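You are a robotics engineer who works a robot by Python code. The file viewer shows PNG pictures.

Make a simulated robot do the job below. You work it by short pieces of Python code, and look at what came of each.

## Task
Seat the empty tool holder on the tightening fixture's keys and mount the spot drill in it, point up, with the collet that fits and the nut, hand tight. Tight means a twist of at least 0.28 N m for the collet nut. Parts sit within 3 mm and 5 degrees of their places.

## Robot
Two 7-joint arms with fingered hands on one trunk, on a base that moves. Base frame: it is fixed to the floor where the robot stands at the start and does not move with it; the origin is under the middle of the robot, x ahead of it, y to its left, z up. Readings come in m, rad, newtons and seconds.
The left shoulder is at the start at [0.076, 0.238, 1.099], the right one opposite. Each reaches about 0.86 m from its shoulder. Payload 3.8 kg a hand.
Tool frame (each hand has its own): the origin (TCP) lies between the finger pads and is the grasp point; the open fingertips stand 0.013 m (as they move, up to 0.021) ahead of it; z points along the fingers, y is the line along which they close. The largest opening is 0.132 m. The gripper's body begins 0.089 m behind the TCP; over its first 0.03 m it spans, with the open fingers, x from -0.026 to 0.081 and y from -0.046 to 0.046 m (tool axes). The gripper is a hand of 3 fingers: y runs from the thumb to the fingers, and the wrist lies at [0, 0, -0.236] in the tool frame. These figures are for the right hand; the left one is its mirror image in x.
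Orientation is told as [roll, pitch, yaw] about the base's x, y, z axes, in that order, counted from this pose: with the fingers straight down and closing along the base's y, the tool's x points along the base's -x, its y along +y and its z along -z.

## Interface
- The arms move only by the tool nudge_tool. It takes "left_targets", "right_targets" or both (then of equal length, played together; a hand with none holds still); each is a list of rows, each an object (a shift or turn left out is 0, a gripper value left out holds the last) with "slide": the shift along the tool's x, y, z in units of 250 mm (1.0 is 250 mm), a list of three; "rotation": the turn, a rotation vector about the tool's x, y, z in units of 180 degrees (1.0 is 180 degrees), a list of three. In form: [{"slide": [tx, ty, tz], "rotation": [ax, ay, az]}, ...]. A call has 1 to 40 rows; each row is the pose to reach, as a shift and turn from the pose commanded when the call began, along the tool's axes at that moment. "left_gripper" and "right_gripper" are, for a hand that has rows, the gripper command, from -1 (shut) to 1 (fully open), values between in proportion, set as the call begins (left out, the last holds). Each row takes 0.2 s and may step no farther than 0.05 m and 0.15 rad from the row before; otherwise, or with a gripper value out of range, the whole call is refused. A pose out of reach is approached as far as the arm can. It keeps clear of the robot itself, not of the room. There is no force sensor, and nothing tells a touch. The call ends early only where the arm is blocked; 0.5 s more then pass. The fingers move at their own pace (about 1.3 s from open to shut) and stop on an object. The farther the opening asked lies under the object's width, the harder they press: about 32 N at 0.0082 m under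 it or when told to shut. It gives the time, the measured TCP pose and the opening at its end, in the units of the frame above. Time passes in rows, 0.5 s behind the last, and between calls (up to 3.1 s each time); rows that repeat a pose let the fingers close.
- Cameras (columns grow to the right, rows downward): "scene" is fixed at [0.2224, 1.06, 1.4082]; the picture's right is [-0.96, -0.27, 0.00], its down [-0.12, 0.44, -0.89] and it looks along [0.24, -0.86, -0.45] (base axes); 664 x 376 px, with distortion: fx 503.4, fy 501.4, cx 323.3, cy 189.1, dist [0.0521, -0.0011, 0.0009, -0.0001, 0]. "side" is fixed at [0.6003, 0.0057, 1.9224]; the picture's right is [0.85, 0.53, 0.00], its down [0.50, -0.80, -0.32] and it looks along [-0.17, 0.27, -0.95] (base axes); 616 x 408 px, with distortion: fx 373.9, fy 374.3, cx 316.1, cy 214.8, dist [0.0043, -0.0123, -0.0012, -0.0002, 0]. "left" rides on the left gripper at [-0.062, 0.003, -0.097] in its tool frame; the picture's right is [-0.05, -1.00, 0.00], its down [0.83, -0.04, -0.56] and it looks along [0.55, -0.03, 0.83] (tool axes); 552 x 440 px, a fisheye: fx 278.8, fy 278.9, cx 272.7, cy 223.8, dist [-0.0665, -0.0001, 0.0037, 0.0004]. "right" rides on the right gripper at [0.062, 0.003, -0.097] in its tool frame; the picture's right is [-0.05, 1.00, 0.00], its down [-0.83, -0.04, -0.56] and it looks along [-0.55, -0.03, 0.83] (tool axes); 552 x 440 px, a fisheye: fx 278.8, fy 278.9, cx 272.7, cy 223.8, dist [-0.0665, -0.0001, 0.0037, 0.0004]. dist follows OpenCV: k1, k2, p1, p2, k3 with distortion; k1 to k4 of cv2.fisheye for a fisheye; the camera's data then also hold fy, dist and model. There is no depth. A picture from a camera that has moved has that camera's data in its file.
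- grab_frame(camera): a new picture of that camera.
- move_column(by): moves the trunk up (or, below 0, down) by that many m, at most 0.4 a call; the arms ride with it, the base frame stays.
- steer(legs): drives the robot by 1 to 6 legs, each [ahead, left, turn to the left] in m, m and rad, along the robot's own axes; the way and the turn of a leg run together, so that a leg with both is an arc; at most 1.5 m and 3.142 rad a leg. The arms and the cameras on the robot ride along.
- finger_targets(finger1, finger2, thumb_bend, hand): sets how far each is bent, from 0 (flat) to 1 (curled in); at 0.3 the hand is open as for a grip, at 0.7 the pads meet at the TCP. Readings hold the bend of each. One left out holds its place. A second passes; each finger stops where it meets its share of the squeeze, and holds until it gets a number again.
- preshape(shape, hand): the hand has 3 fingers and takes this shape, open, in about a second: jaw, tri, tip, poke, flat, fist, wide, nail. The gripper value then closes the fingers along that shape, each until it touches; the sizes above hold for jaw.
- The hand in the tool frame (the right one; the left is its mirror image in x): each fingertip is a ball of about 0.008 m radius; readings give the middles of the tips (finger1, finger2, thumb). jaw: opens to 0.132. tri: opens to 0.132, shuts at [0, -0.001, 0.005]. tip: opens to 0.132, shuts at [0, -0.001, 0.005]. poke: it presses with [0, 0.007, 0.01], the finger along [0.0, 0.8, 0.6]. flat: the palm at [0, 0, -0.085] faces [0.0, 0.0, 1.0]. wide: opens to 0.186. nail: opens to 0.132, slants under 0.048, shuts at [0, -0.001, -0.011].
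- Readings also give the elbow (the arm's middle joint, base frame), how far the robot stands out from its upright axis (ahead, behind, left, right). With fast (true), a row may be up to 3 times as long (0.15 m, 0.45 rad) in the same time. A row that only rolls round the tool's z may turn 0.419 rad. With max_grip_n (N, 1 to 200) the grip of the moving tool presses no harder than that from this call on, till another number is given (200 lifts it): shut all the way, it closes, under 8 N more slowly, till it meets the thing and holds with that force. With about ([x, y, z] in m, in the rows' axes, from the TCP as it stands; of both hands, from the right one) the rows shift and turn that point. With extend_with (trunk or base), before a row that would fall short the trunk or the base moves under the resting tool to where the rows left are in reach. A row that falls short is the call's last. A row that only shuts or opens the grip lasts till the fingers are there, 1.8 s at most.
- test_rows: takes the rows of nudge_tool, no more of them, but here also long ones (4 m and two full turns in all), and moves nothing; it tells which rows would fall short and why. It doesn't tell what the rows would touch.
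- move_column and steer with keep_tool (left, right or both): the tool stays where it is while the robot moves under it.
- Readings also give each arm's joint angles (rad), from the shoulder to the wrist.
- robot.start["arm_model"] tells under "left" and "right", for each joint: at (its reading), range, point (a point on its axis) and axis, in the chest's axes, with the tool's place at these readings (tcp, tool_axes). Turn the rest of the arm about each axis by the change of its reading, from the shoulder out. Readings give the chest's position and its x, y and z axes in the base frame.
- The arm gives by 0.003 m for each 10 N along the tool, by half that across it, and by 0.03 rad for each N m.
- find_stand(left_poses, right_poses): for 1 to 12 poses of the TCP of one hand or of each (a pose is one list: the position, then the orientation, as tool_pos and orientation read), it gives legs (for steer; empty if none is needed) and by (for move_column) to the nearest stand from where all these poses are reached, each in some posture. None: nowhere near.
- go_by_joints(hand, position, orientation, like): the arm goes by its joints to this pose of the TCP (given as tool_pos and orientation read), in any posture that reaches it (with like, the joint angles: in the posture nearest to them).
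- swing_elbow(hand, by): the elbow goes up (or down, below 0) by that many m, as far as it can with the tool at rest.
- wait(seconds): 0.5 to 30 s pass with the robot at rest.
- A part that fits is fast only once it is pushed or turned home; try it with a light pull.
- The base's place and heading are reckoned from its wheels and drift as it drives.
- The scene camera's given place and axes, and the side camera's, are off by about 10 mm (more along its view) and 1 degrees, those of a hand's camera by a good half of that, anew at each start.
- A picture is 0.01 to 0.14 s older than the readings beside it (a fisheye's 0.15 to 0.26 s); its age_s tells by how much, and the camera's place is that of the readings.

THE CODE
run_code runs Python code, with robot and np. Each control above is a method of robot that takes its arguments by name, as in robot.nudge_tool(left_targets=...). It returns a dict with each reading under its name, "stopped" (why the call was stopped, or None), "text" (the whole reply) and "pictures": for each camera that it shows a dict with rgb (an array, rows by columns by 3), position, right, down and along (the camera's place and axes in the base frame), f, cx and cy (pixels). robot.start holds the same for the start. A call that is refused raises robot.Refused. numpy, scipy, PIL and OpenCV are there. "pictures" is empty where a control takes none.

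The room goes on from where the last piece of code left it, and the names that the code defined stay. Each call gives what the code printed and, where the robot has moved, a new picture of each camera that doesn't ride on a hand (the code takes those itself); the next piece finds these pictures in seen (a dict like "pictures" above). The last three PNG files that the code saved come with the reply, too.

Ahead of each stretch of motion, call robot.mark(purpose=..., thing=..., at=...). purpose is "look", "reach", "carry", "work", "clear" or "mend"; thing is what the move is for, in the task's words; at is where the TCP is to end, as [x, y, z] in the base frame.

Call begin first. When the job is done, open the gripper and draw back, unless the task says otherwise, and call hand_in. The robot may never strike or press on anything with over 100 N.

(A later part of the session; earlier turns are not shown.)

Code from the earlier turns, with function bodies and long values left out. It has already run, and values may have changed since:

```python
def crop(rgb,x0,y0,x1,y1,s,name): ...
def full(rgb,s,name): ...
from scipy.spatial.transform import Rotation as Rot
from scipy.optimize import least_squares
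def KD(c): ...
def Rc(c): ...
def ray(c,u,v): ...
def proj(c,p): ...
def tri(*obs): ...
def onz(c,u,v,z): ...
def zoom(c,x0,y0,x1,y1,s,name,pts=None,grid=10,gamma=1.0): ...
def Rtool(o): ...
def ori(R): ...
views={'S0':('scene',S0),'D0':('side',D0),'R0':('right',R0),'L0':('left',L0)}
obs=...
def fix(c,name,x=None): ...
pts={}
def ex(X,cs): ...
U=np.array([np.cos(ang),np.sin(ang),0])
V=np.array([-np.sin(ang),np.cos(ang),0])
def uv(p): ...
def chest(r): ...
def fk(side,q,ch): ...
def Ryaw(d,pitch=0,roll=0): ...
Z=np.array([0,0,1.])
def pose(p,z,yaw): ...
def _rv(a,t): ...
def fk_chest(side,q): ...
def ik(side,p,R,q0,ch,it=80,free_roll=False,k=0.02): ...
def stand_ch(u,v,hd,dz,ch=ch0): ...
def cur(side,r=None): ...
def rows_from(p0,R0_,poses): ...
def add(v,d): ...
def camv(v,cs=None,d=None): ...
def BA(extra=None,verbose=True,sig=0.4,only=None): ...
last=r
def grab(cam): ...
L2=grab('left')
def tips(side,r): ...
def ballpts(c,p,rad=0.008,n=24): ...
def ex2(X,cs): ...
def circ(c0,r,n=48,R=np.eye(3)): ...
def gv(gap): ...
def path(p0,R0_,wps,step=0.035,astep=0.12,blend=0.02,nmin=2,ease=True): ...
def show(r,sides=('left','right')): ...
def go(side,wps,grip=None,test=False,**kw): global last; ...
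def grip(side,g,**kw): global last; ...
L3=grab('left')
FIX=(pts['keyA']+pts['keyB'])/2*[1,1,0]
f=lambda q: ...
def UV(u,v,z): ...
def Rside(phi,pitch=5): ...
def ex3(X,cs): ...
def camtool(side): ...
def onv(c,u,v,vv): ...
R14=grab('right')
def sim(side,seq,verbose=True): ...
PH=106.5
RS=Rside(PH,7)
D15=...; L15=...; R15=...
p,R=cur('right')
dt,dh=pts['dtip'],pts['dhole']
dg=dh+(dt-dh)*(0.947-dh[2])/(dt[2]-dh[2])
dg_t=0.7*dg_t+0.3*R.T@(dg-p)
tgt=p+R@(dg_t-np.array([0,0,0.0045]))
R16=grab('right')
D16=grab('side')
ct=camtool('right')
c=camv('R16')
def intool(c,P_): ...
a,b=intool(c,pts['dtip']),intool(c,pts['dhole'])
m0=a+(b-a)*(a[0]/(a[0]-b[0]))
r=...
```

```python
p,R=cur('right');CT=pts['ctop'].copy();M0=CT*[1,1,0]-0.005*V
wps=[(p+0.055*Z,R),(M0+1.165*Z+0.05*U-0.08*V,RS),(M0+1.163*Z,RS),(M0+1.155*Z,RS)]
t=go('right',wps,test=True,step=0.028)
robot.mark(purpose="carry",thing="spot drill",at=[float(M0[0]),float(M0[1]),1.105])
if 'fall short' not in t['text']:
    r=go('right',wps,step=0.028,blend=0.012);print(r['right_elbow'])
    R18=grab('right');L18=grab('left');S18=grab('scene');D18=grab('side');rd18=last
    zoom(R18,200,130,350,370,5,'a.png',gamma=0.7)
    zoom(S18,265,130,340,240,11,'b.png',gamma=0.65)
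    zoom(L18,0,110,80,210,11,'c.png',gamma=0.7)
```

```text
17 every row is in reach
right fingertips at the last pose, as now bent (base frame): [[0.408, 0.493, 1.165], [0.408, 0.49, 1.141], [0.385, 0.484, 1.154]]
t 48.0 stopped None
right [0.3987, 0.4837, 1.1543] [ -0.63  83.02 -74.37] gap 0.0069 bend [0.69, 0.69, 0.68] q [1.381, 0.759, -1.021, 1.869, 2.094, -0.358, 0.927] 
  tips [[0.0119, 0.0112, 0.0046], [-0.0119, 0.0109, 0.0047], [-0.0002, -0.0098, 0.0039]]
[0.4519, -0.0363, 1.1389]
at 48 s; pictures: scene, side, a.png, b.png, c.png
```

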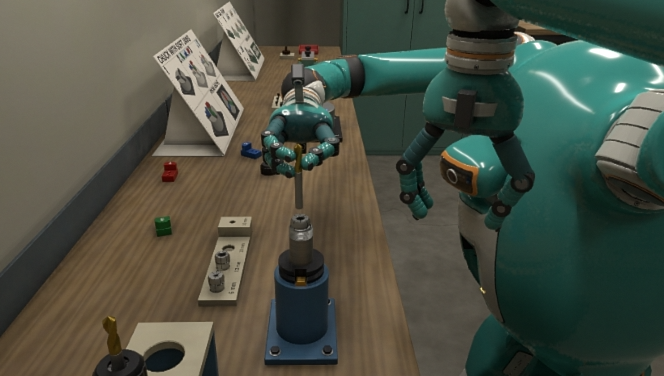

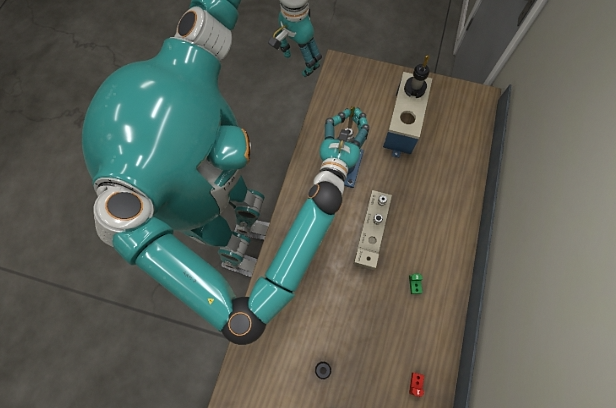

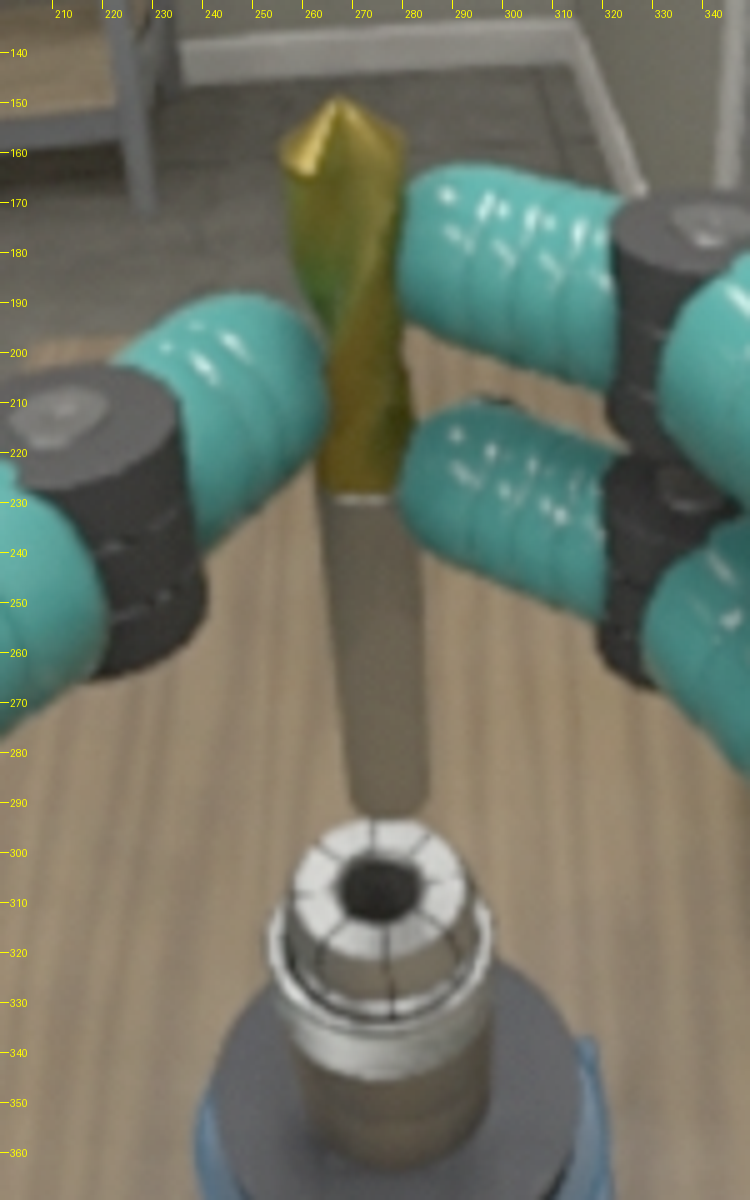

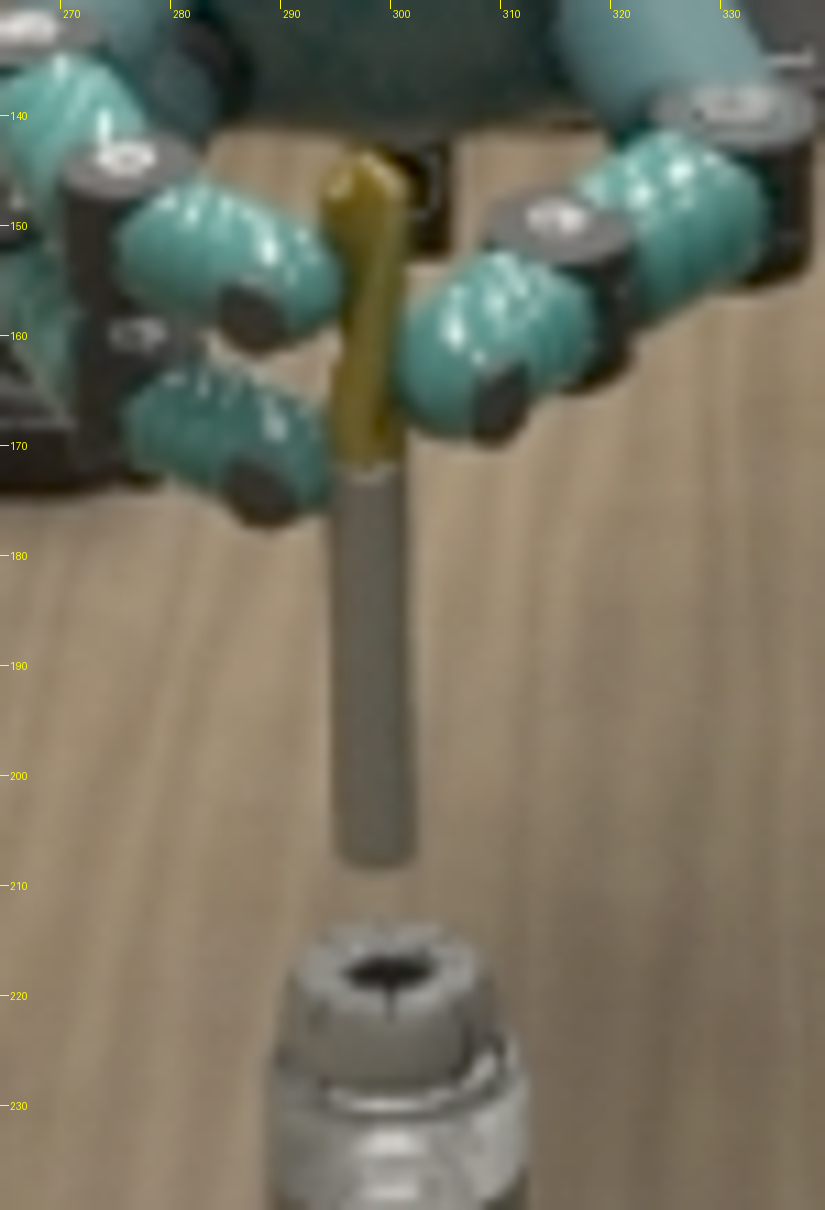

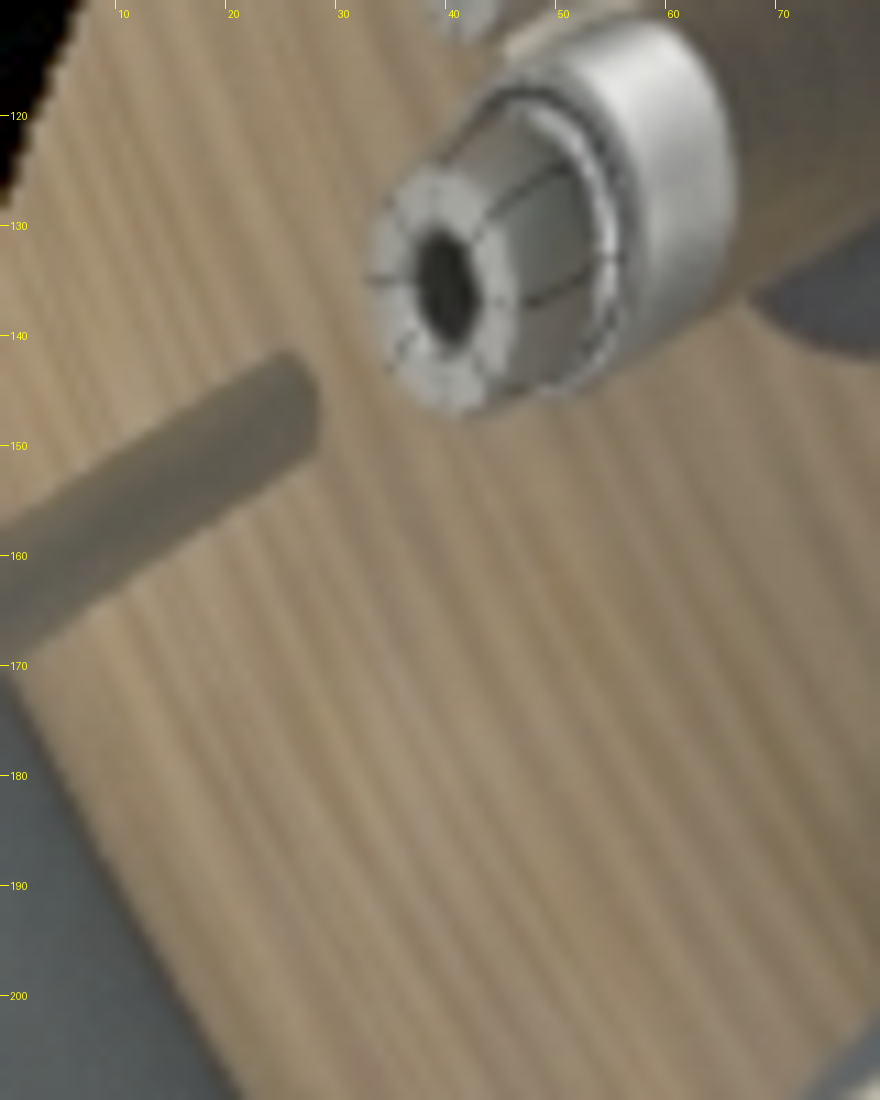

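```python
from scipy.ndimage import map_coordinates, gaussian_filter1d
def anchor(c,P_,q):
    d0=P_-c['position'];d0/=np.linalg.norm(d0);d1=ray(c,*q);w=np.cross(d1,d0)
    Rr_=Rot.from_rotvec(w).as_matrix()@Rc(c);d=dict(c);d['right'],d['down'],d['along']=Rr_.T;return d
def edges(c,A,B,r,ts,win=2.5):
    out=[];im=c['rgb'].astype(float);g=im[...,0]*0.7+im[...,1]*0.3
    ax=(B-A)/np.linalg.norm(B-A)
    for t in ts:
        P_=A+(B-A)*t;n=np.cross(ax,P_-c['position']);n/=np.linalg.norm(n)
        q0=proj(c,P_);tg=proj(c,P_+ax*1e-3)-q0;tg/=np.linalg.norm(tg);nn=np.array([-tg[1],tg[0]])
        for s in(-1,1):
            q=proj(c,P_+s*r*n);u=np.arange(-win-2,win+2.01,0.1);xy=q+u[:,None]*nn
            pr=np.mean([map_coordinates(g,[xy[:,1]+k*tg[1],xy[:,0]+k*tg[0]],order=3,mode='nearest') for k in(-1,0,1)],0)
            gr=np.abs(gaussian_filter1d(pr,5,order=1));gr[np.abs(u)>win]=0;out.append(xy[gr.argmax()])
    return np.array(out)
def fitaxis(cams,A,B,r=0.005,its=3):
    for _ in range(its):
        E=[edges(c,A,B,r,ts) for c,ts in cams]
        def f(x):
            a=np.r_[x[:2],A[2]];b=np.r_[x[2:4],B[2]];ax=(b-a)/np.linalg.norm(b-a);res=[]
            for k,((c,_),e) in enumerate(zip(cams,E)):
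                for q in e:
                    d=ray(c,*q);n=np.cross(ax,d);n/=np.linalg.norm(n);res.append((abs((a-c['position'])@n)-x[4+k])/np.linalg.norm(a-c['position'])*c['f'])
            return np.array(res)
        s=least_squares(f,np.r_[A[:2],B[:2],[r]*len(cams)],x_scale=1e-3,loss='soft_l1',f_scale=0.2);A=np.r_[s.x[:2],A[2]];B=np.r_[s.x[2:4],B[2]]
    return A,B,s.x[4:],np.abs(s.fun).mean(),E
cR=anchor(fix(R18,'right'),CT,(275.5,307.3));cL=anchor(fix(L18,'left'),CT,(39.8,135.7));cS=anchor(fix(S18,'scene'),CT,(299.8,217.6))
Pb,res=tri((cR,(277.6,287.5)),(cL,(25.7,146.3)),(cS,(298.8,207)));print('bottom',uv(Pb-CT)*1000,res)
Pt,res=tri((cR,(267.5,148.6)),(cS,(297.7,142.7)));print('tip',uv(Pt-CT)*1000,res)
A,B,rr,e,E=fitaxis([(cR,np.linspace(0.05,0.42,10)),(cL,np.linspace(0.05,0.40,10)),(cS,np.linspace(0.05,0.48,10))],Pb,Pb+(Pt-Pb)*[1,1,0]*0.3+0.089*Z)
print(uv(A-CT)*1000,uv(B-CT)*1000,rr,e)
zoom(R18,250,220,305,325,10,'a.png',pts=np.vstack([E[0],proj(cR,circ(CT,0.011)),proj(cR,circ(A,0.005,16))]),gamma=0.7)
zoom(L18,0,120,55,180,14,'b.png',pts=np.vstack([E[1],proj(cL,circ(CT,0.011)),proj(cL,circ(A,0.005,16))]),gamma=0.7)
zoom(S18,280,170,320,235,14,'c.png',pts=np.vstack([E[2],proj(cS,circ(CT,0.011)),proj(cS,circ(A,0.005,16))]),gamma=0.7)
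print('collet top vs mouth',uv(CT-pts['mouth'])*1000)
```

```text
bottom [ 2.0073  1.8406 18.5658] [array([-0.3,  0.3]), array([ 1.5, -0.3]), array([-0.7, -1.2])]
tip [  1.9286   1.052  105.7347] [array([-1.1,  0.1]), array([-0.3,  0. ])]
[ 2.0233  1.6119 18.5658] [  2.1041   0.7693 107.5658] [0.0048 0.0048 0.005 ] 0.228012107246039
collet top vs mouth [ 0.7023 -0.6724 12.3876]
at 48 s; pictures: a.png, b.png, c.png
```

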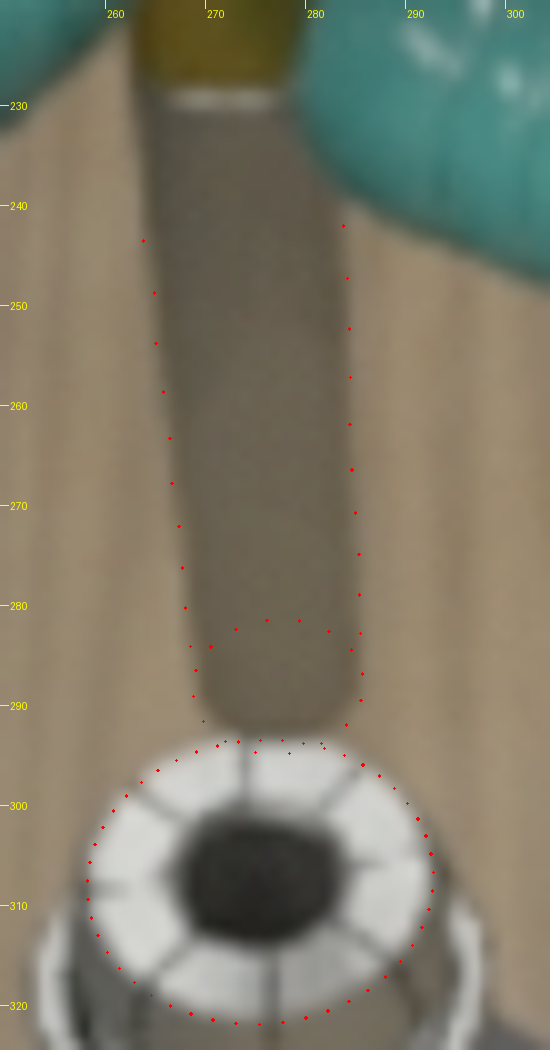

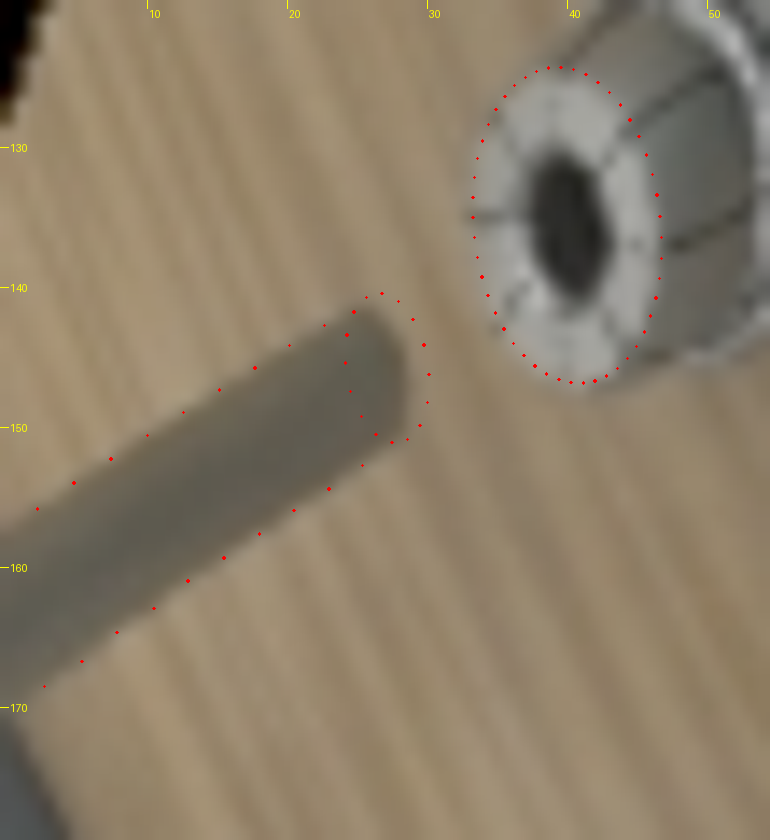

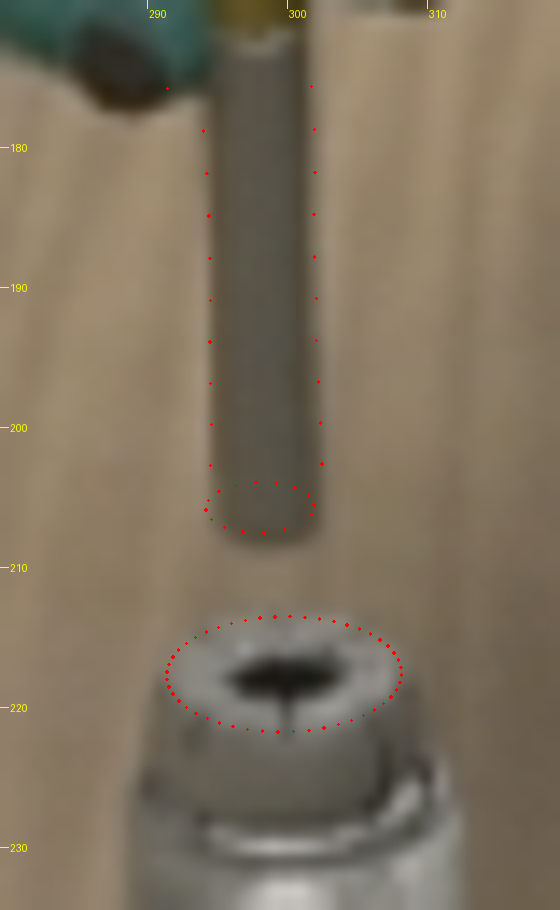

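```python
p,R=cur('right');d=-0.0019*U-0.0017*V
r=go('right',[(p+d-0.0145*Z,R)],step=0.006)
R19=grab('right');L19=grab('left');S19=grab('scene');rd19=last
zoom(R19,245,220,310,325,10,'a.png',gamma=0.7)
zoom(L19,0,115,60,175,14,'b.png',gamma=0.7)
zoom(S19,280,175,320,235,14,'c.png',gamma=0.7)
```

```text
t 49.1 stopped None
right [0.396, 0.4827, 1.1392] [ -0.29  82.91 -74.08] gap 0.0069 bend [0.69, 0.69, 0.68] q [1.344, 0.754, -1.021, 1.874, 2.084, -0.356, 0.901] 
  tips [[0.0119, 0.0112, 0.0046], [-0.0119, 0.0109, 0.0047], [-0.0002, -0.0098, 0.0039]]
at 49 s; pictures: scene, side, a.png, b.png, c.png
```

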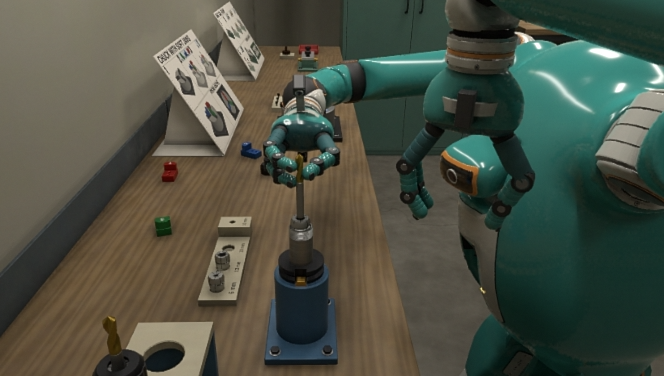

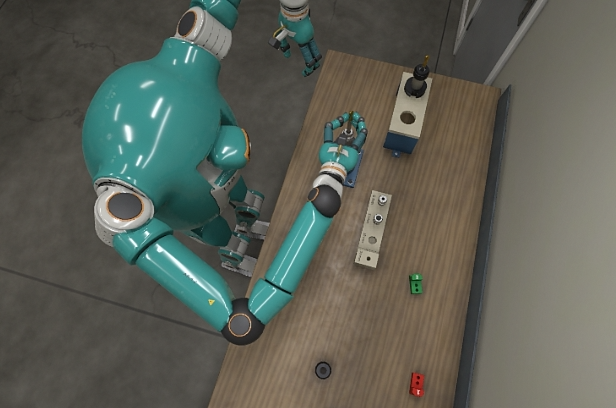

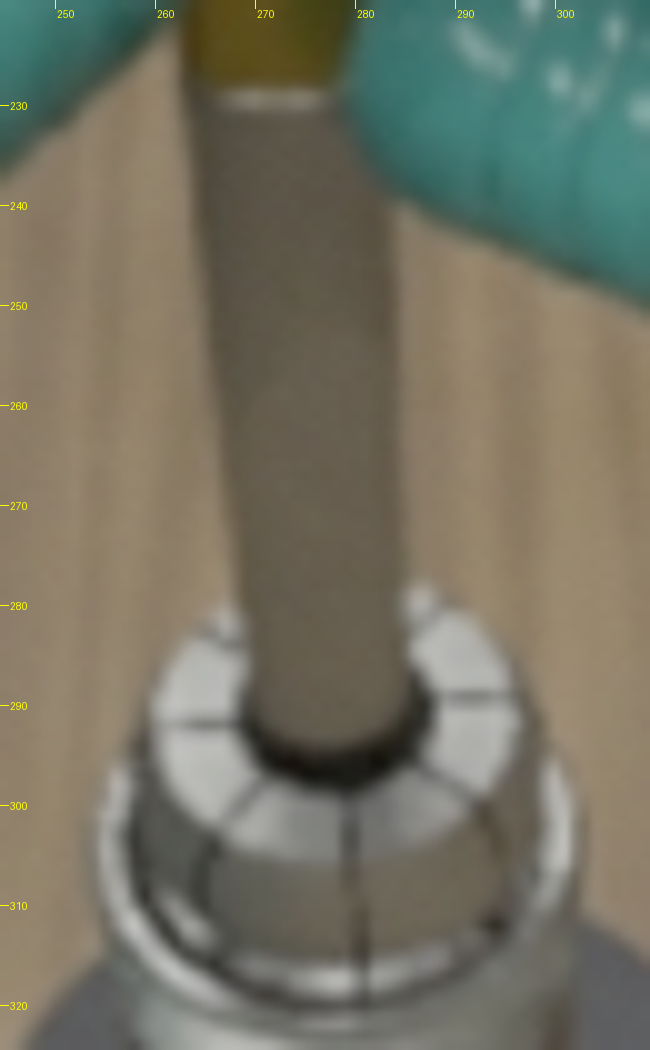

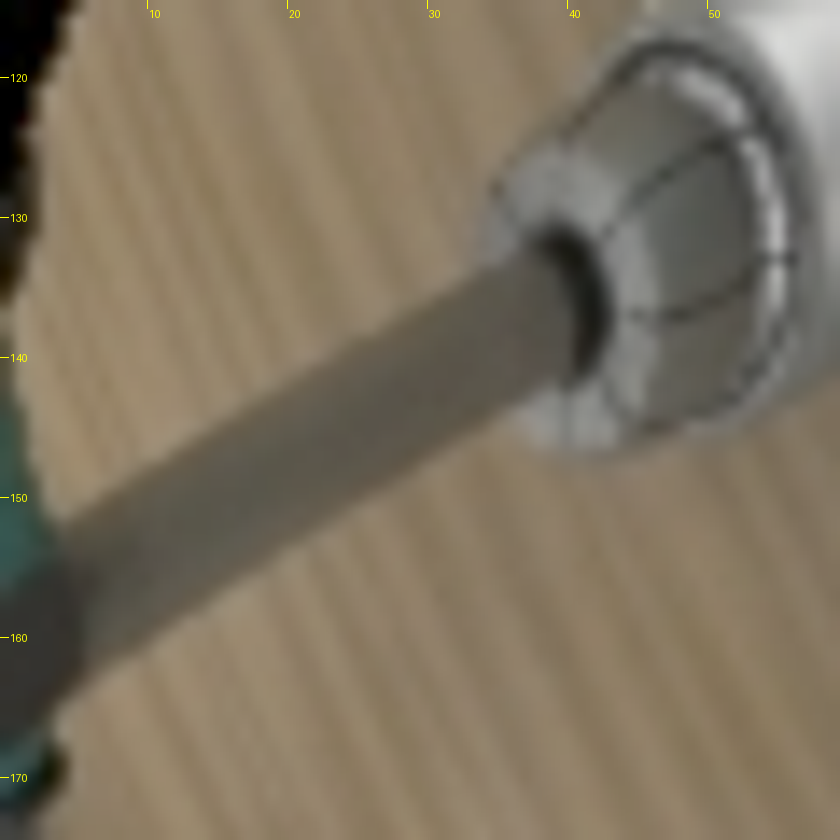

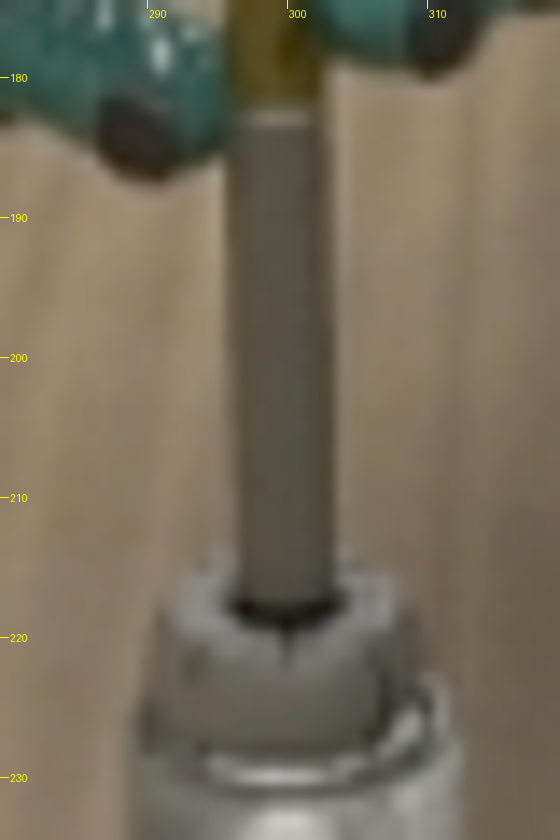

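```python
cR=anchor(fix(R19,'right'),CT,(278.3,290.8));cL=anchor(fix(L19,'left'),CT,(39.9,136.0));cS=anchor(fix(S19,'scene'),CT,(299.9,217.7))
A,B,rr,e,E=fitaxis([(cR,np.linspace(0.15,0.42,10)),(cL,np.linspace(0.1,0.5,10)),(cS,np.linspace(0.08,0.45,10))],CT+0.003*Z,CT+0.092*Z)
print(uv(A-CT)*1000,uv(B-CT)*1000,rr,e)
d=-(A-CT)*[1,1,0];assert np.linalg.norm(d)<0.0012
p,R=cur('right')
r=go('right',[(p+d-0.002*Z,R),(p+d-0.020*Z,R)],step=0.004,blend=0.001)
R20=grab('right');L20=grab('left');S20=grab('scene');rd20=last
zoom(R20,215,135,335,325,6,'a.png',gamma=0.7)
zoom(S20,270,155,330,245,12,'c.png',gamma=0.7)
```

```text
[-0.4209  0.1171  3.    ] [ 0.2758 -0.9116 92.    ] [0.0048 0.0048 0.0049] 0.14928660338910174
t 50.7 stopped None
right [0.3963, 0.4827, 1.1198] [ -0.52  83.02 -74.26] gap 0.0066 bend [0.69, 0.69, 0.68] q [1.297, 0.735, -1.019, 1.868, 2.072, -0.36, 0.862] 
  tips [[0.0119, 0.0112, 0.0046], [-0.0119, 0.0097, 0.004], [0.0001, -0.0115, 0.0042]]
at 51 s; pictures: scene, side, a.png, c.png
```

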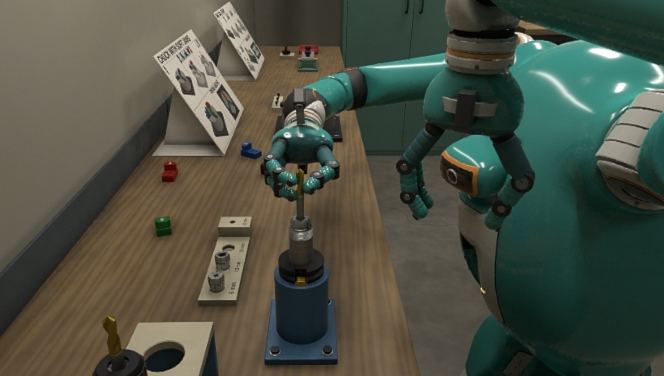

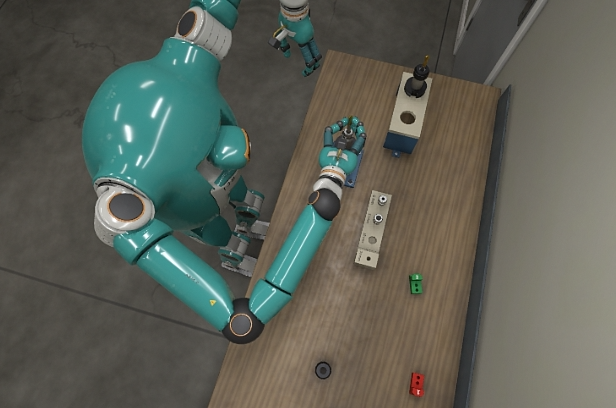

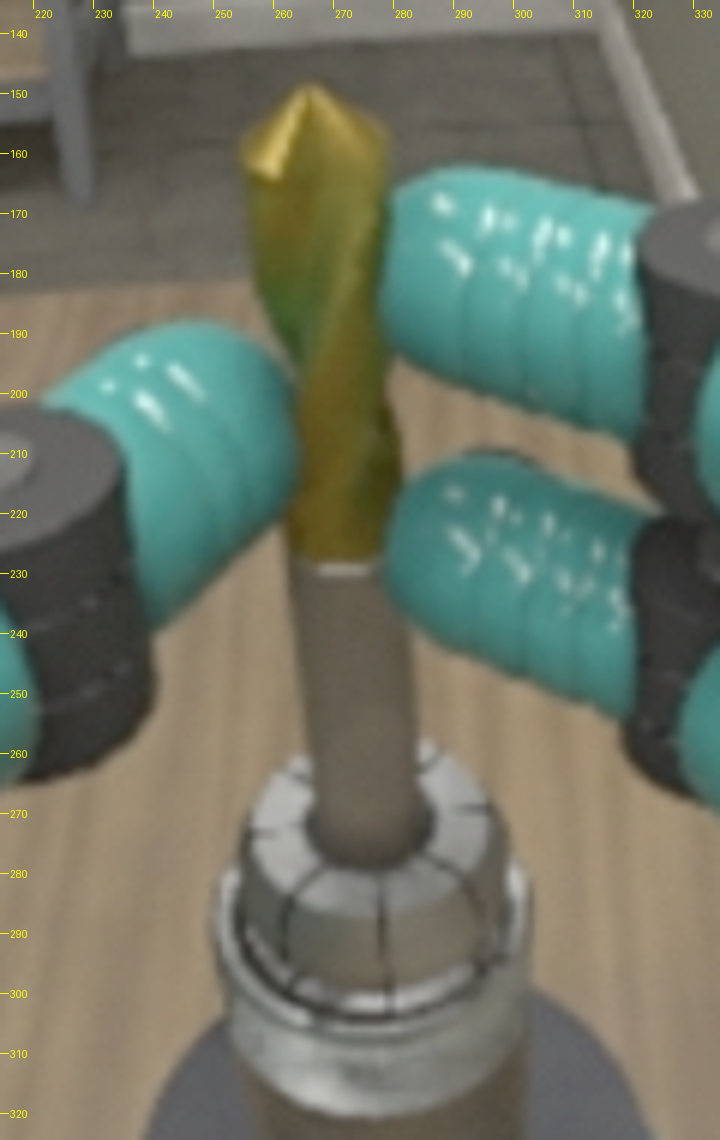

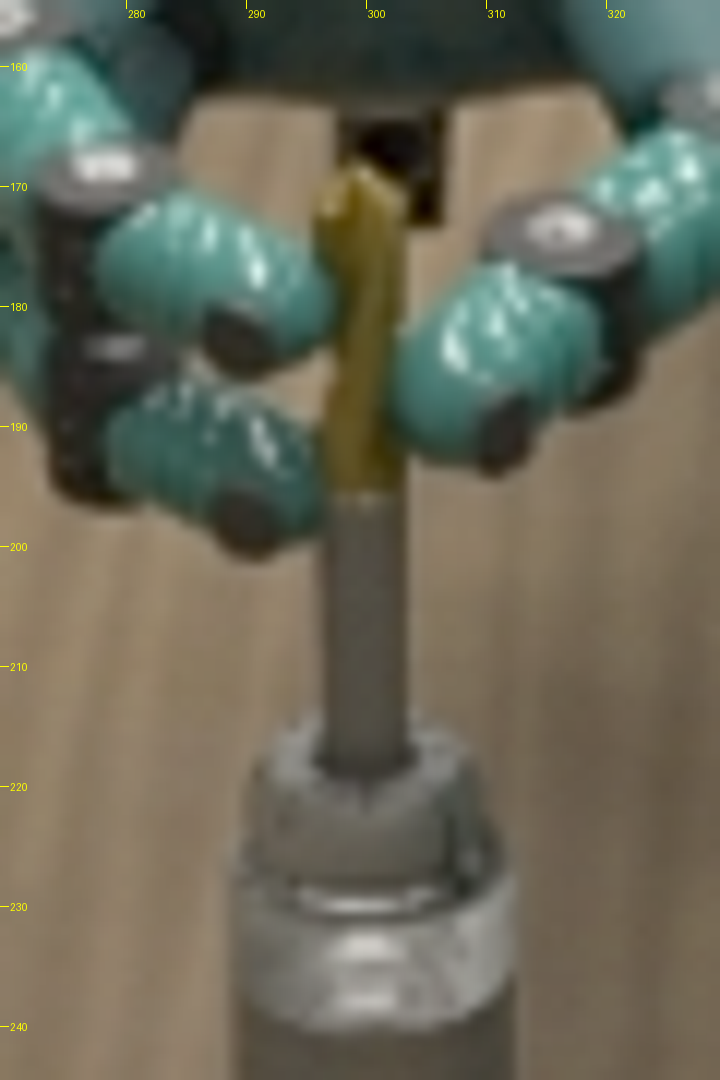

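```python
p,R=cur('right')
r=go('right',[(p-0.0003*U+0.0003*V-0.0172*Z,R)],step=0.005)
R21=grab('right');L21=grab('left');S21=grab('scene');rd21=last
zoom(R21,215,135,335,325,6,'a.png',gamma=0.7)
zoom(S21,270,155,330,245,12,'c.png',gamma=0.7)
```

```text
t 52.0 stopped None
right [0.3973, 0.4815, 1.1045] [ -0.46  83.08 -74.26] gap 0.0066 bend [0.69, 0.69, 0.68] q [1.253, 0.717, -1.014, 1.859, 2.063, -0.367, 0.824] 
  tips [[0.0115, 0.0098, 0.0046], [-0.0119, 0.0097, 0.004], [0.0001, -0.0115, 0.0042]]
at 52 s; pictures: scene, side, a.png, c.png
```

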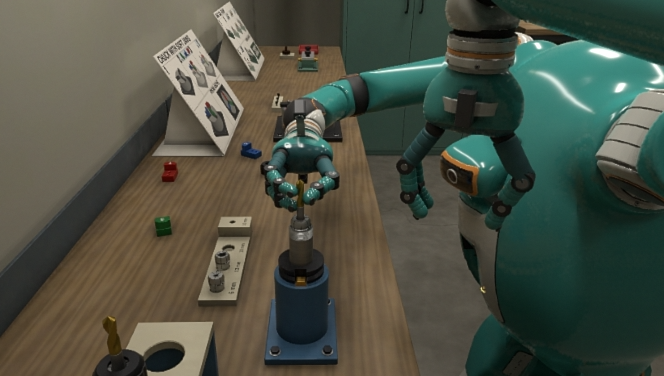

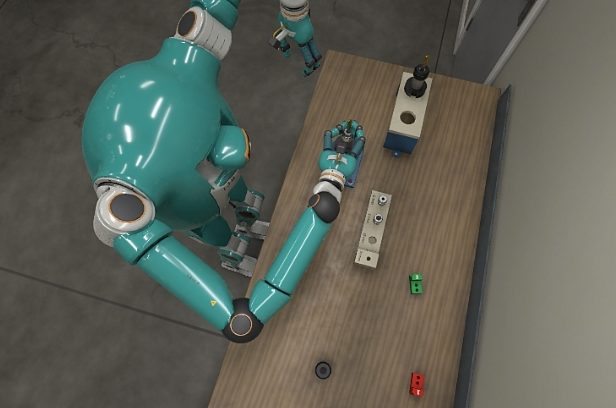

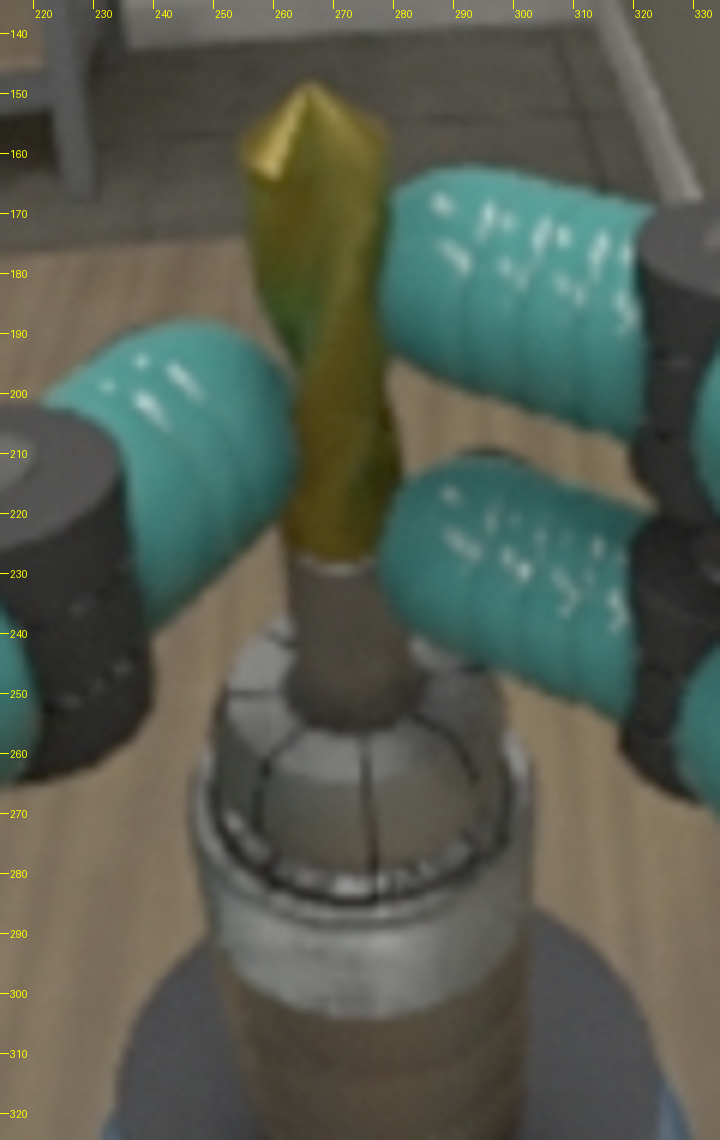

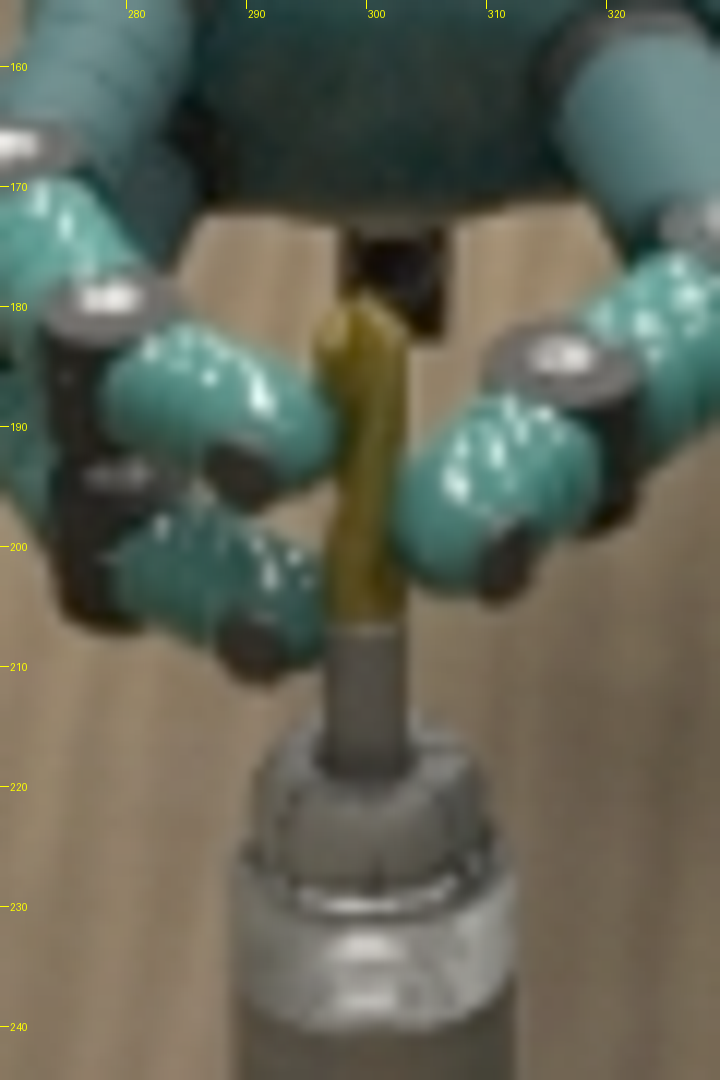

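```python
zoom(L2,110,115,210,215,9,'a.png',gamma=0.55)
zoom(R15,245,0,300,70,14,'b.png',gamma=0.6)
zoom(L3,30,160,130,380,5,'c.png',gamma=0.55)
NUT=pts['nut']*[1,1,0];print(pts['nut'],pts['mtip'],pts['htop'])
p,R=cur('right')
wN=[(p-0.045*V+0.005*Z,R),(UV(0.57,0.08,1.09),Rside(PH+25,50)),(UV(0.605,-0.14,1.03),Ryaw(-5)),(NUT+0.965*Z,Ryaw(45))]
t=go('right',wN,test=True,step=0.04,astep=0.14)
seq=wN+[(NUT+0.895*Z,Ryaw(45)),(NUT+0.97*Z,Ryaw(45)),(UV(0.57,0.1,1.15),Ryaw(100)),(FIX+1.165*Z,Ryaw(160)),(FIX+1.07*Z,Ryaw(160)),(FIX+1.07*Z,Ryaw(60)),(FIX+1.07*Z,Ryaw(-50)),(FIX+1.07*Z,Ryaw(-160))]
sim('right',seq)
```

```text
[ 0.6517 -0.0407  0.9031] [0.4684 0.7675 1.1236] [0.4966 0.6727 1.0562]
23 every row is in reach
right fingertips at the last pose, as now bent (base frame): [[0.637, -0.042, 0.959], [0.654, -0.025, 0.96], [0.66, -0.048, 0.96]]
[ 1.15  0.8  -0.9   1.92  2.1  -0.46  0.78] 0.000 elbow [ 0.39 -0.2   1.08] wrist [0.52 0.07 1.14]
[ 1.45  1.   -0.88  1.42  2.17 -1.61  0.39] 0.000 elbow [ 0.4  -0.22  1.19] wrist [ 0.63 -0.06  1.27]
[ 1.66  1.32 -1.36  1.53  1.78 -1.57 -0.63] 0.000 elbow [ 0.34 -0.28  1.26] wrist [ 0.61 -0.14  1.27]
[ 1.55  1.36 -1.46  1.38  1.78 -1.42 -1.74] 0.000 elbow [ 0.32 -0.29  1.24] wrist [ 0.61 -0.22  1.2 ]
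[ 1.45  1.31 -1.5   1.36  1.75 -1.27 -1.74] 0.000 elbow [ 0.33 -0.29  1.21] wrist [ 0.61 -0.22  1.13]
[ 1.57  1.37 -1.48  1.38  1.79 -1.42 -1.74] 0.000 elbow [ 0.32 -0.29  1.24] wrist [ 0.61 -0.22  1.21]
[ 2.12  0.91 -1.49  1.5   2.05 -1.64 -1.99] 0.000 elbow [ 0.4  -0.14  1.35] wrist [0.57 0.1  1.39]
[ 2.26  0.2  -1.37  0.92  2.05 -1.71 -2.84] 0.000 elbow [0.4  0.09 1.35] wrist [0.52 0.35 1.4 ]
[ 2.1   0.21 -1.41  1.12  1.94 -1.56 -2.74] 0.000 elbow [0.42 0.07 1.3 ] wrist [0.52 0.35 1.31]
[ 2.2   0.22 -1.57  1.12  2.11 -1.46 -1.04] 0.000 elbow [0.41 0.07 1.33] wrist [0.52 0.35 1.31]
[ 2.22  0.22 -1.6   1.12  2.14 -1.44  0.87] 0.000 elbow [0.41 0.08 1.33] wrist [0.52 0.35 1.31]
[ 2.27  0.22 -1.68  1.12  2.22 -1.39  2.76] 0.000 elbow [0.4  0.08 1.34] wrist [0.52 0.35 1.31]
at 52 s; pictures: scene, side, a.png, b.png, c.png
```

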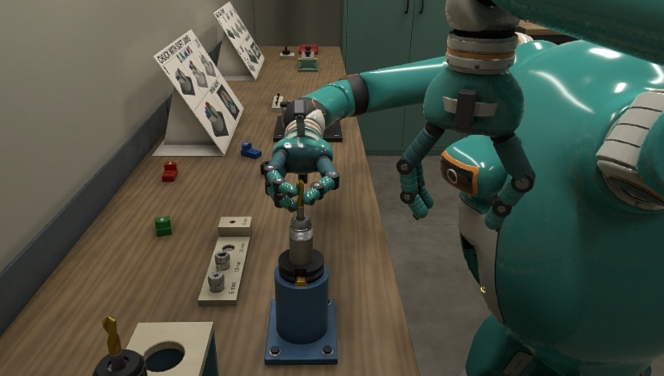

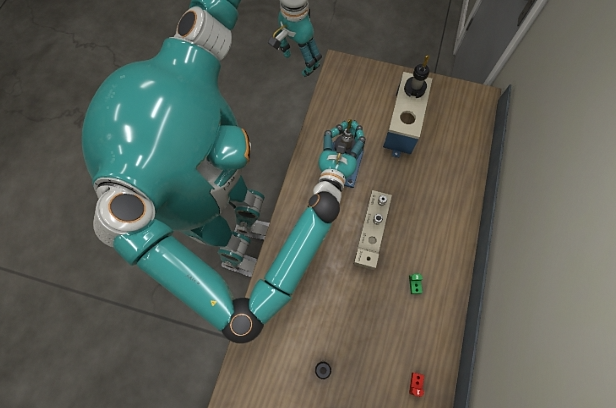

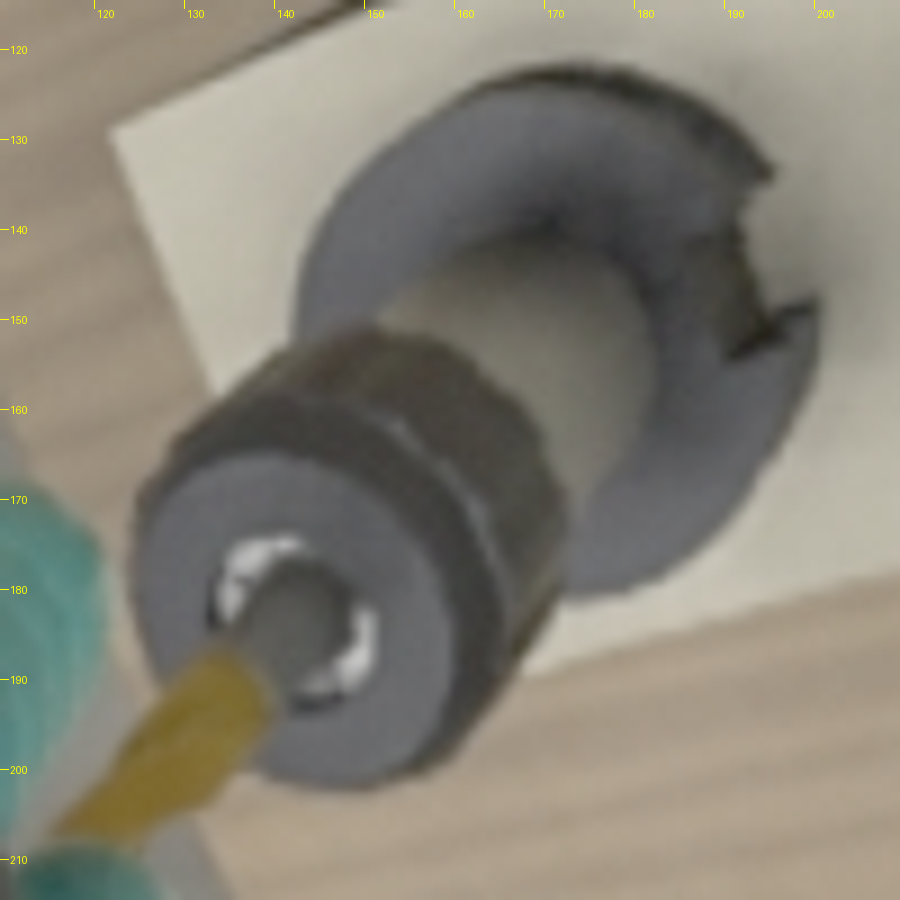

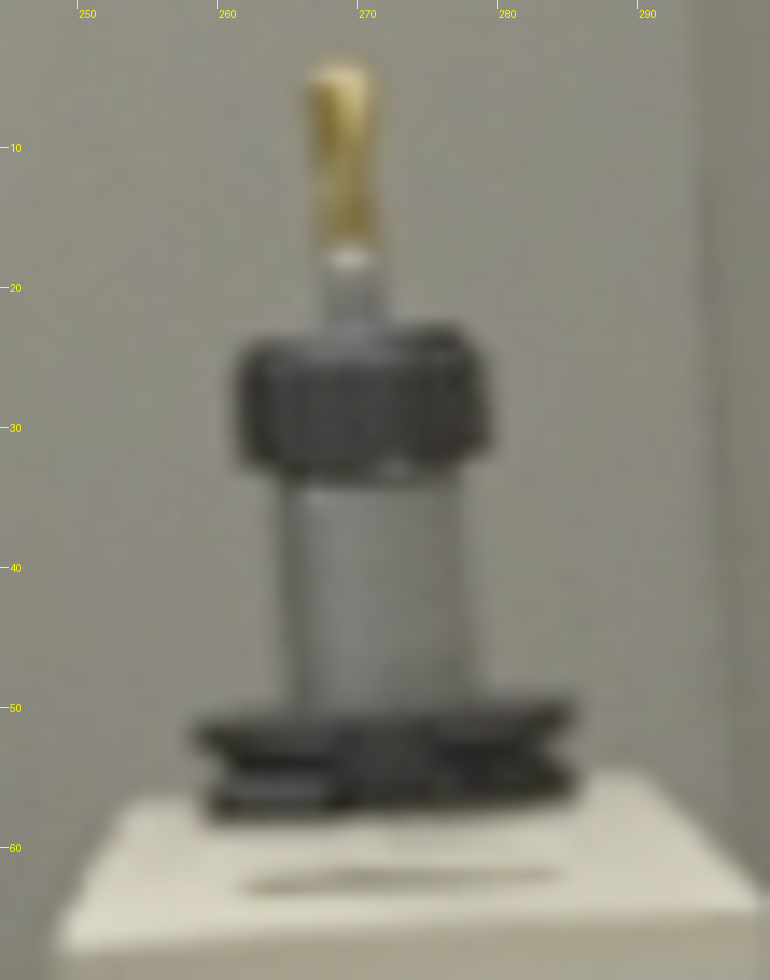

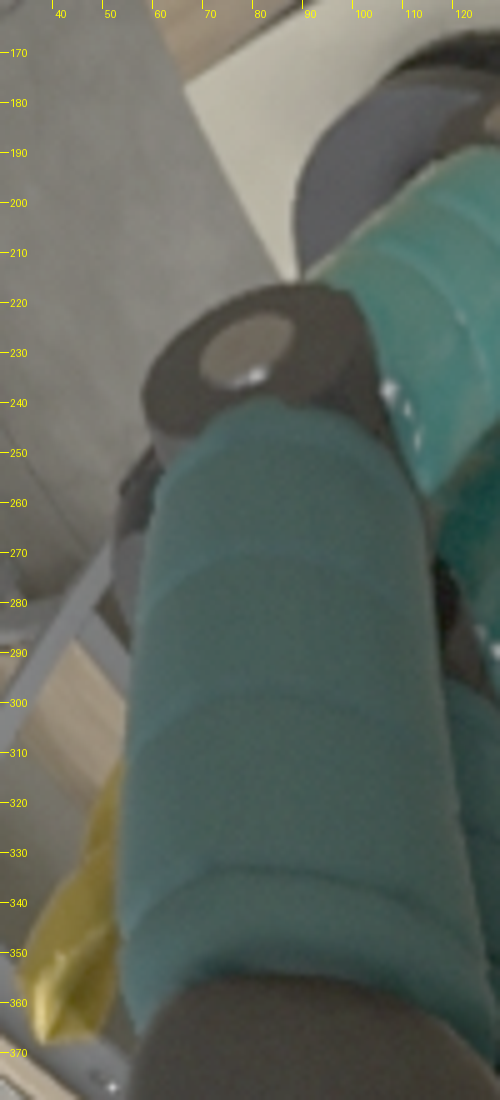

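```python
sn,res=tri((camv('L2'),(142,184)),(camv('S0'),(117.7,363.3)),(camv('R15'),(270,23)));print('sample nut top over mouth',sn[2]-pts['htop'][2],res,'tip over nut',pts['mtip'][2]-sn[2])
p,R=cur('right')
robot.mark(purpose="clear",thing="spot drill",at=[float(x) for x in p-0.045*V])
r=grip('right',gv(0.062))
R22=grab('right');rd22=last;zoom(R22,215,135,335,325,6,'b.png',gamma=0.7)
p,R=cur('right');wN[0]=(p-0.045*V+0.005*Z,R)
robot.mark(purpose="reach",thing="collet nut",at=[float(NUT[0]),float(NUT[1]),0.896])
r=go('right',wN,step=0.04,astep=0.135,blend=0.02)
R23=grab('right');L23=grab('left');S23=grab('scene');D23=grab('side');rd23=last
full(R23['rgb'],2,'a.png');zoom(S23,270,165,330,250,12,'c.png',gamma=0.7)
```

```text
sample nut top over mouth 0.016523982549206284 [array([-0.1, -0.1]), array([0.6, 0.1]), array([ 0.1, -0.1])] tip over nut 0.05086094773029237
t 53.4 stopped None
right [0.3974, 0.4821, 1.1031] [ -0.63  83.02 -74.43] gap 0.0613 bend [0.52, 0.51, 0.51] q [1.253, 0.717, -1.016, 1.859, 2.063, -0.367, 0.822] 
  tips [[0.0119, 0.0381, 0.0047], [-0.0126, 0.0392, 0.005], [0.0005, -0.0399, 0.0046]]
t 58.6 stopped None
right [0.6512, -0.0413, 0.9652] [-0.23  0.06 45.15] gap 0.0617 bend [0.52, 0.51, 0.51] q [1.292, 1.314, -1.038, 1.368, 1.597, -1.585, -1.726] 
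  tips [[0.0118, 0.0387, 0.0046], [-0.0126, 0.0392, 0.005], [0.0005, -0.0399, 0.0046]]
at 59 s; pictures: scene, side, b.png, a.png, c.png
```

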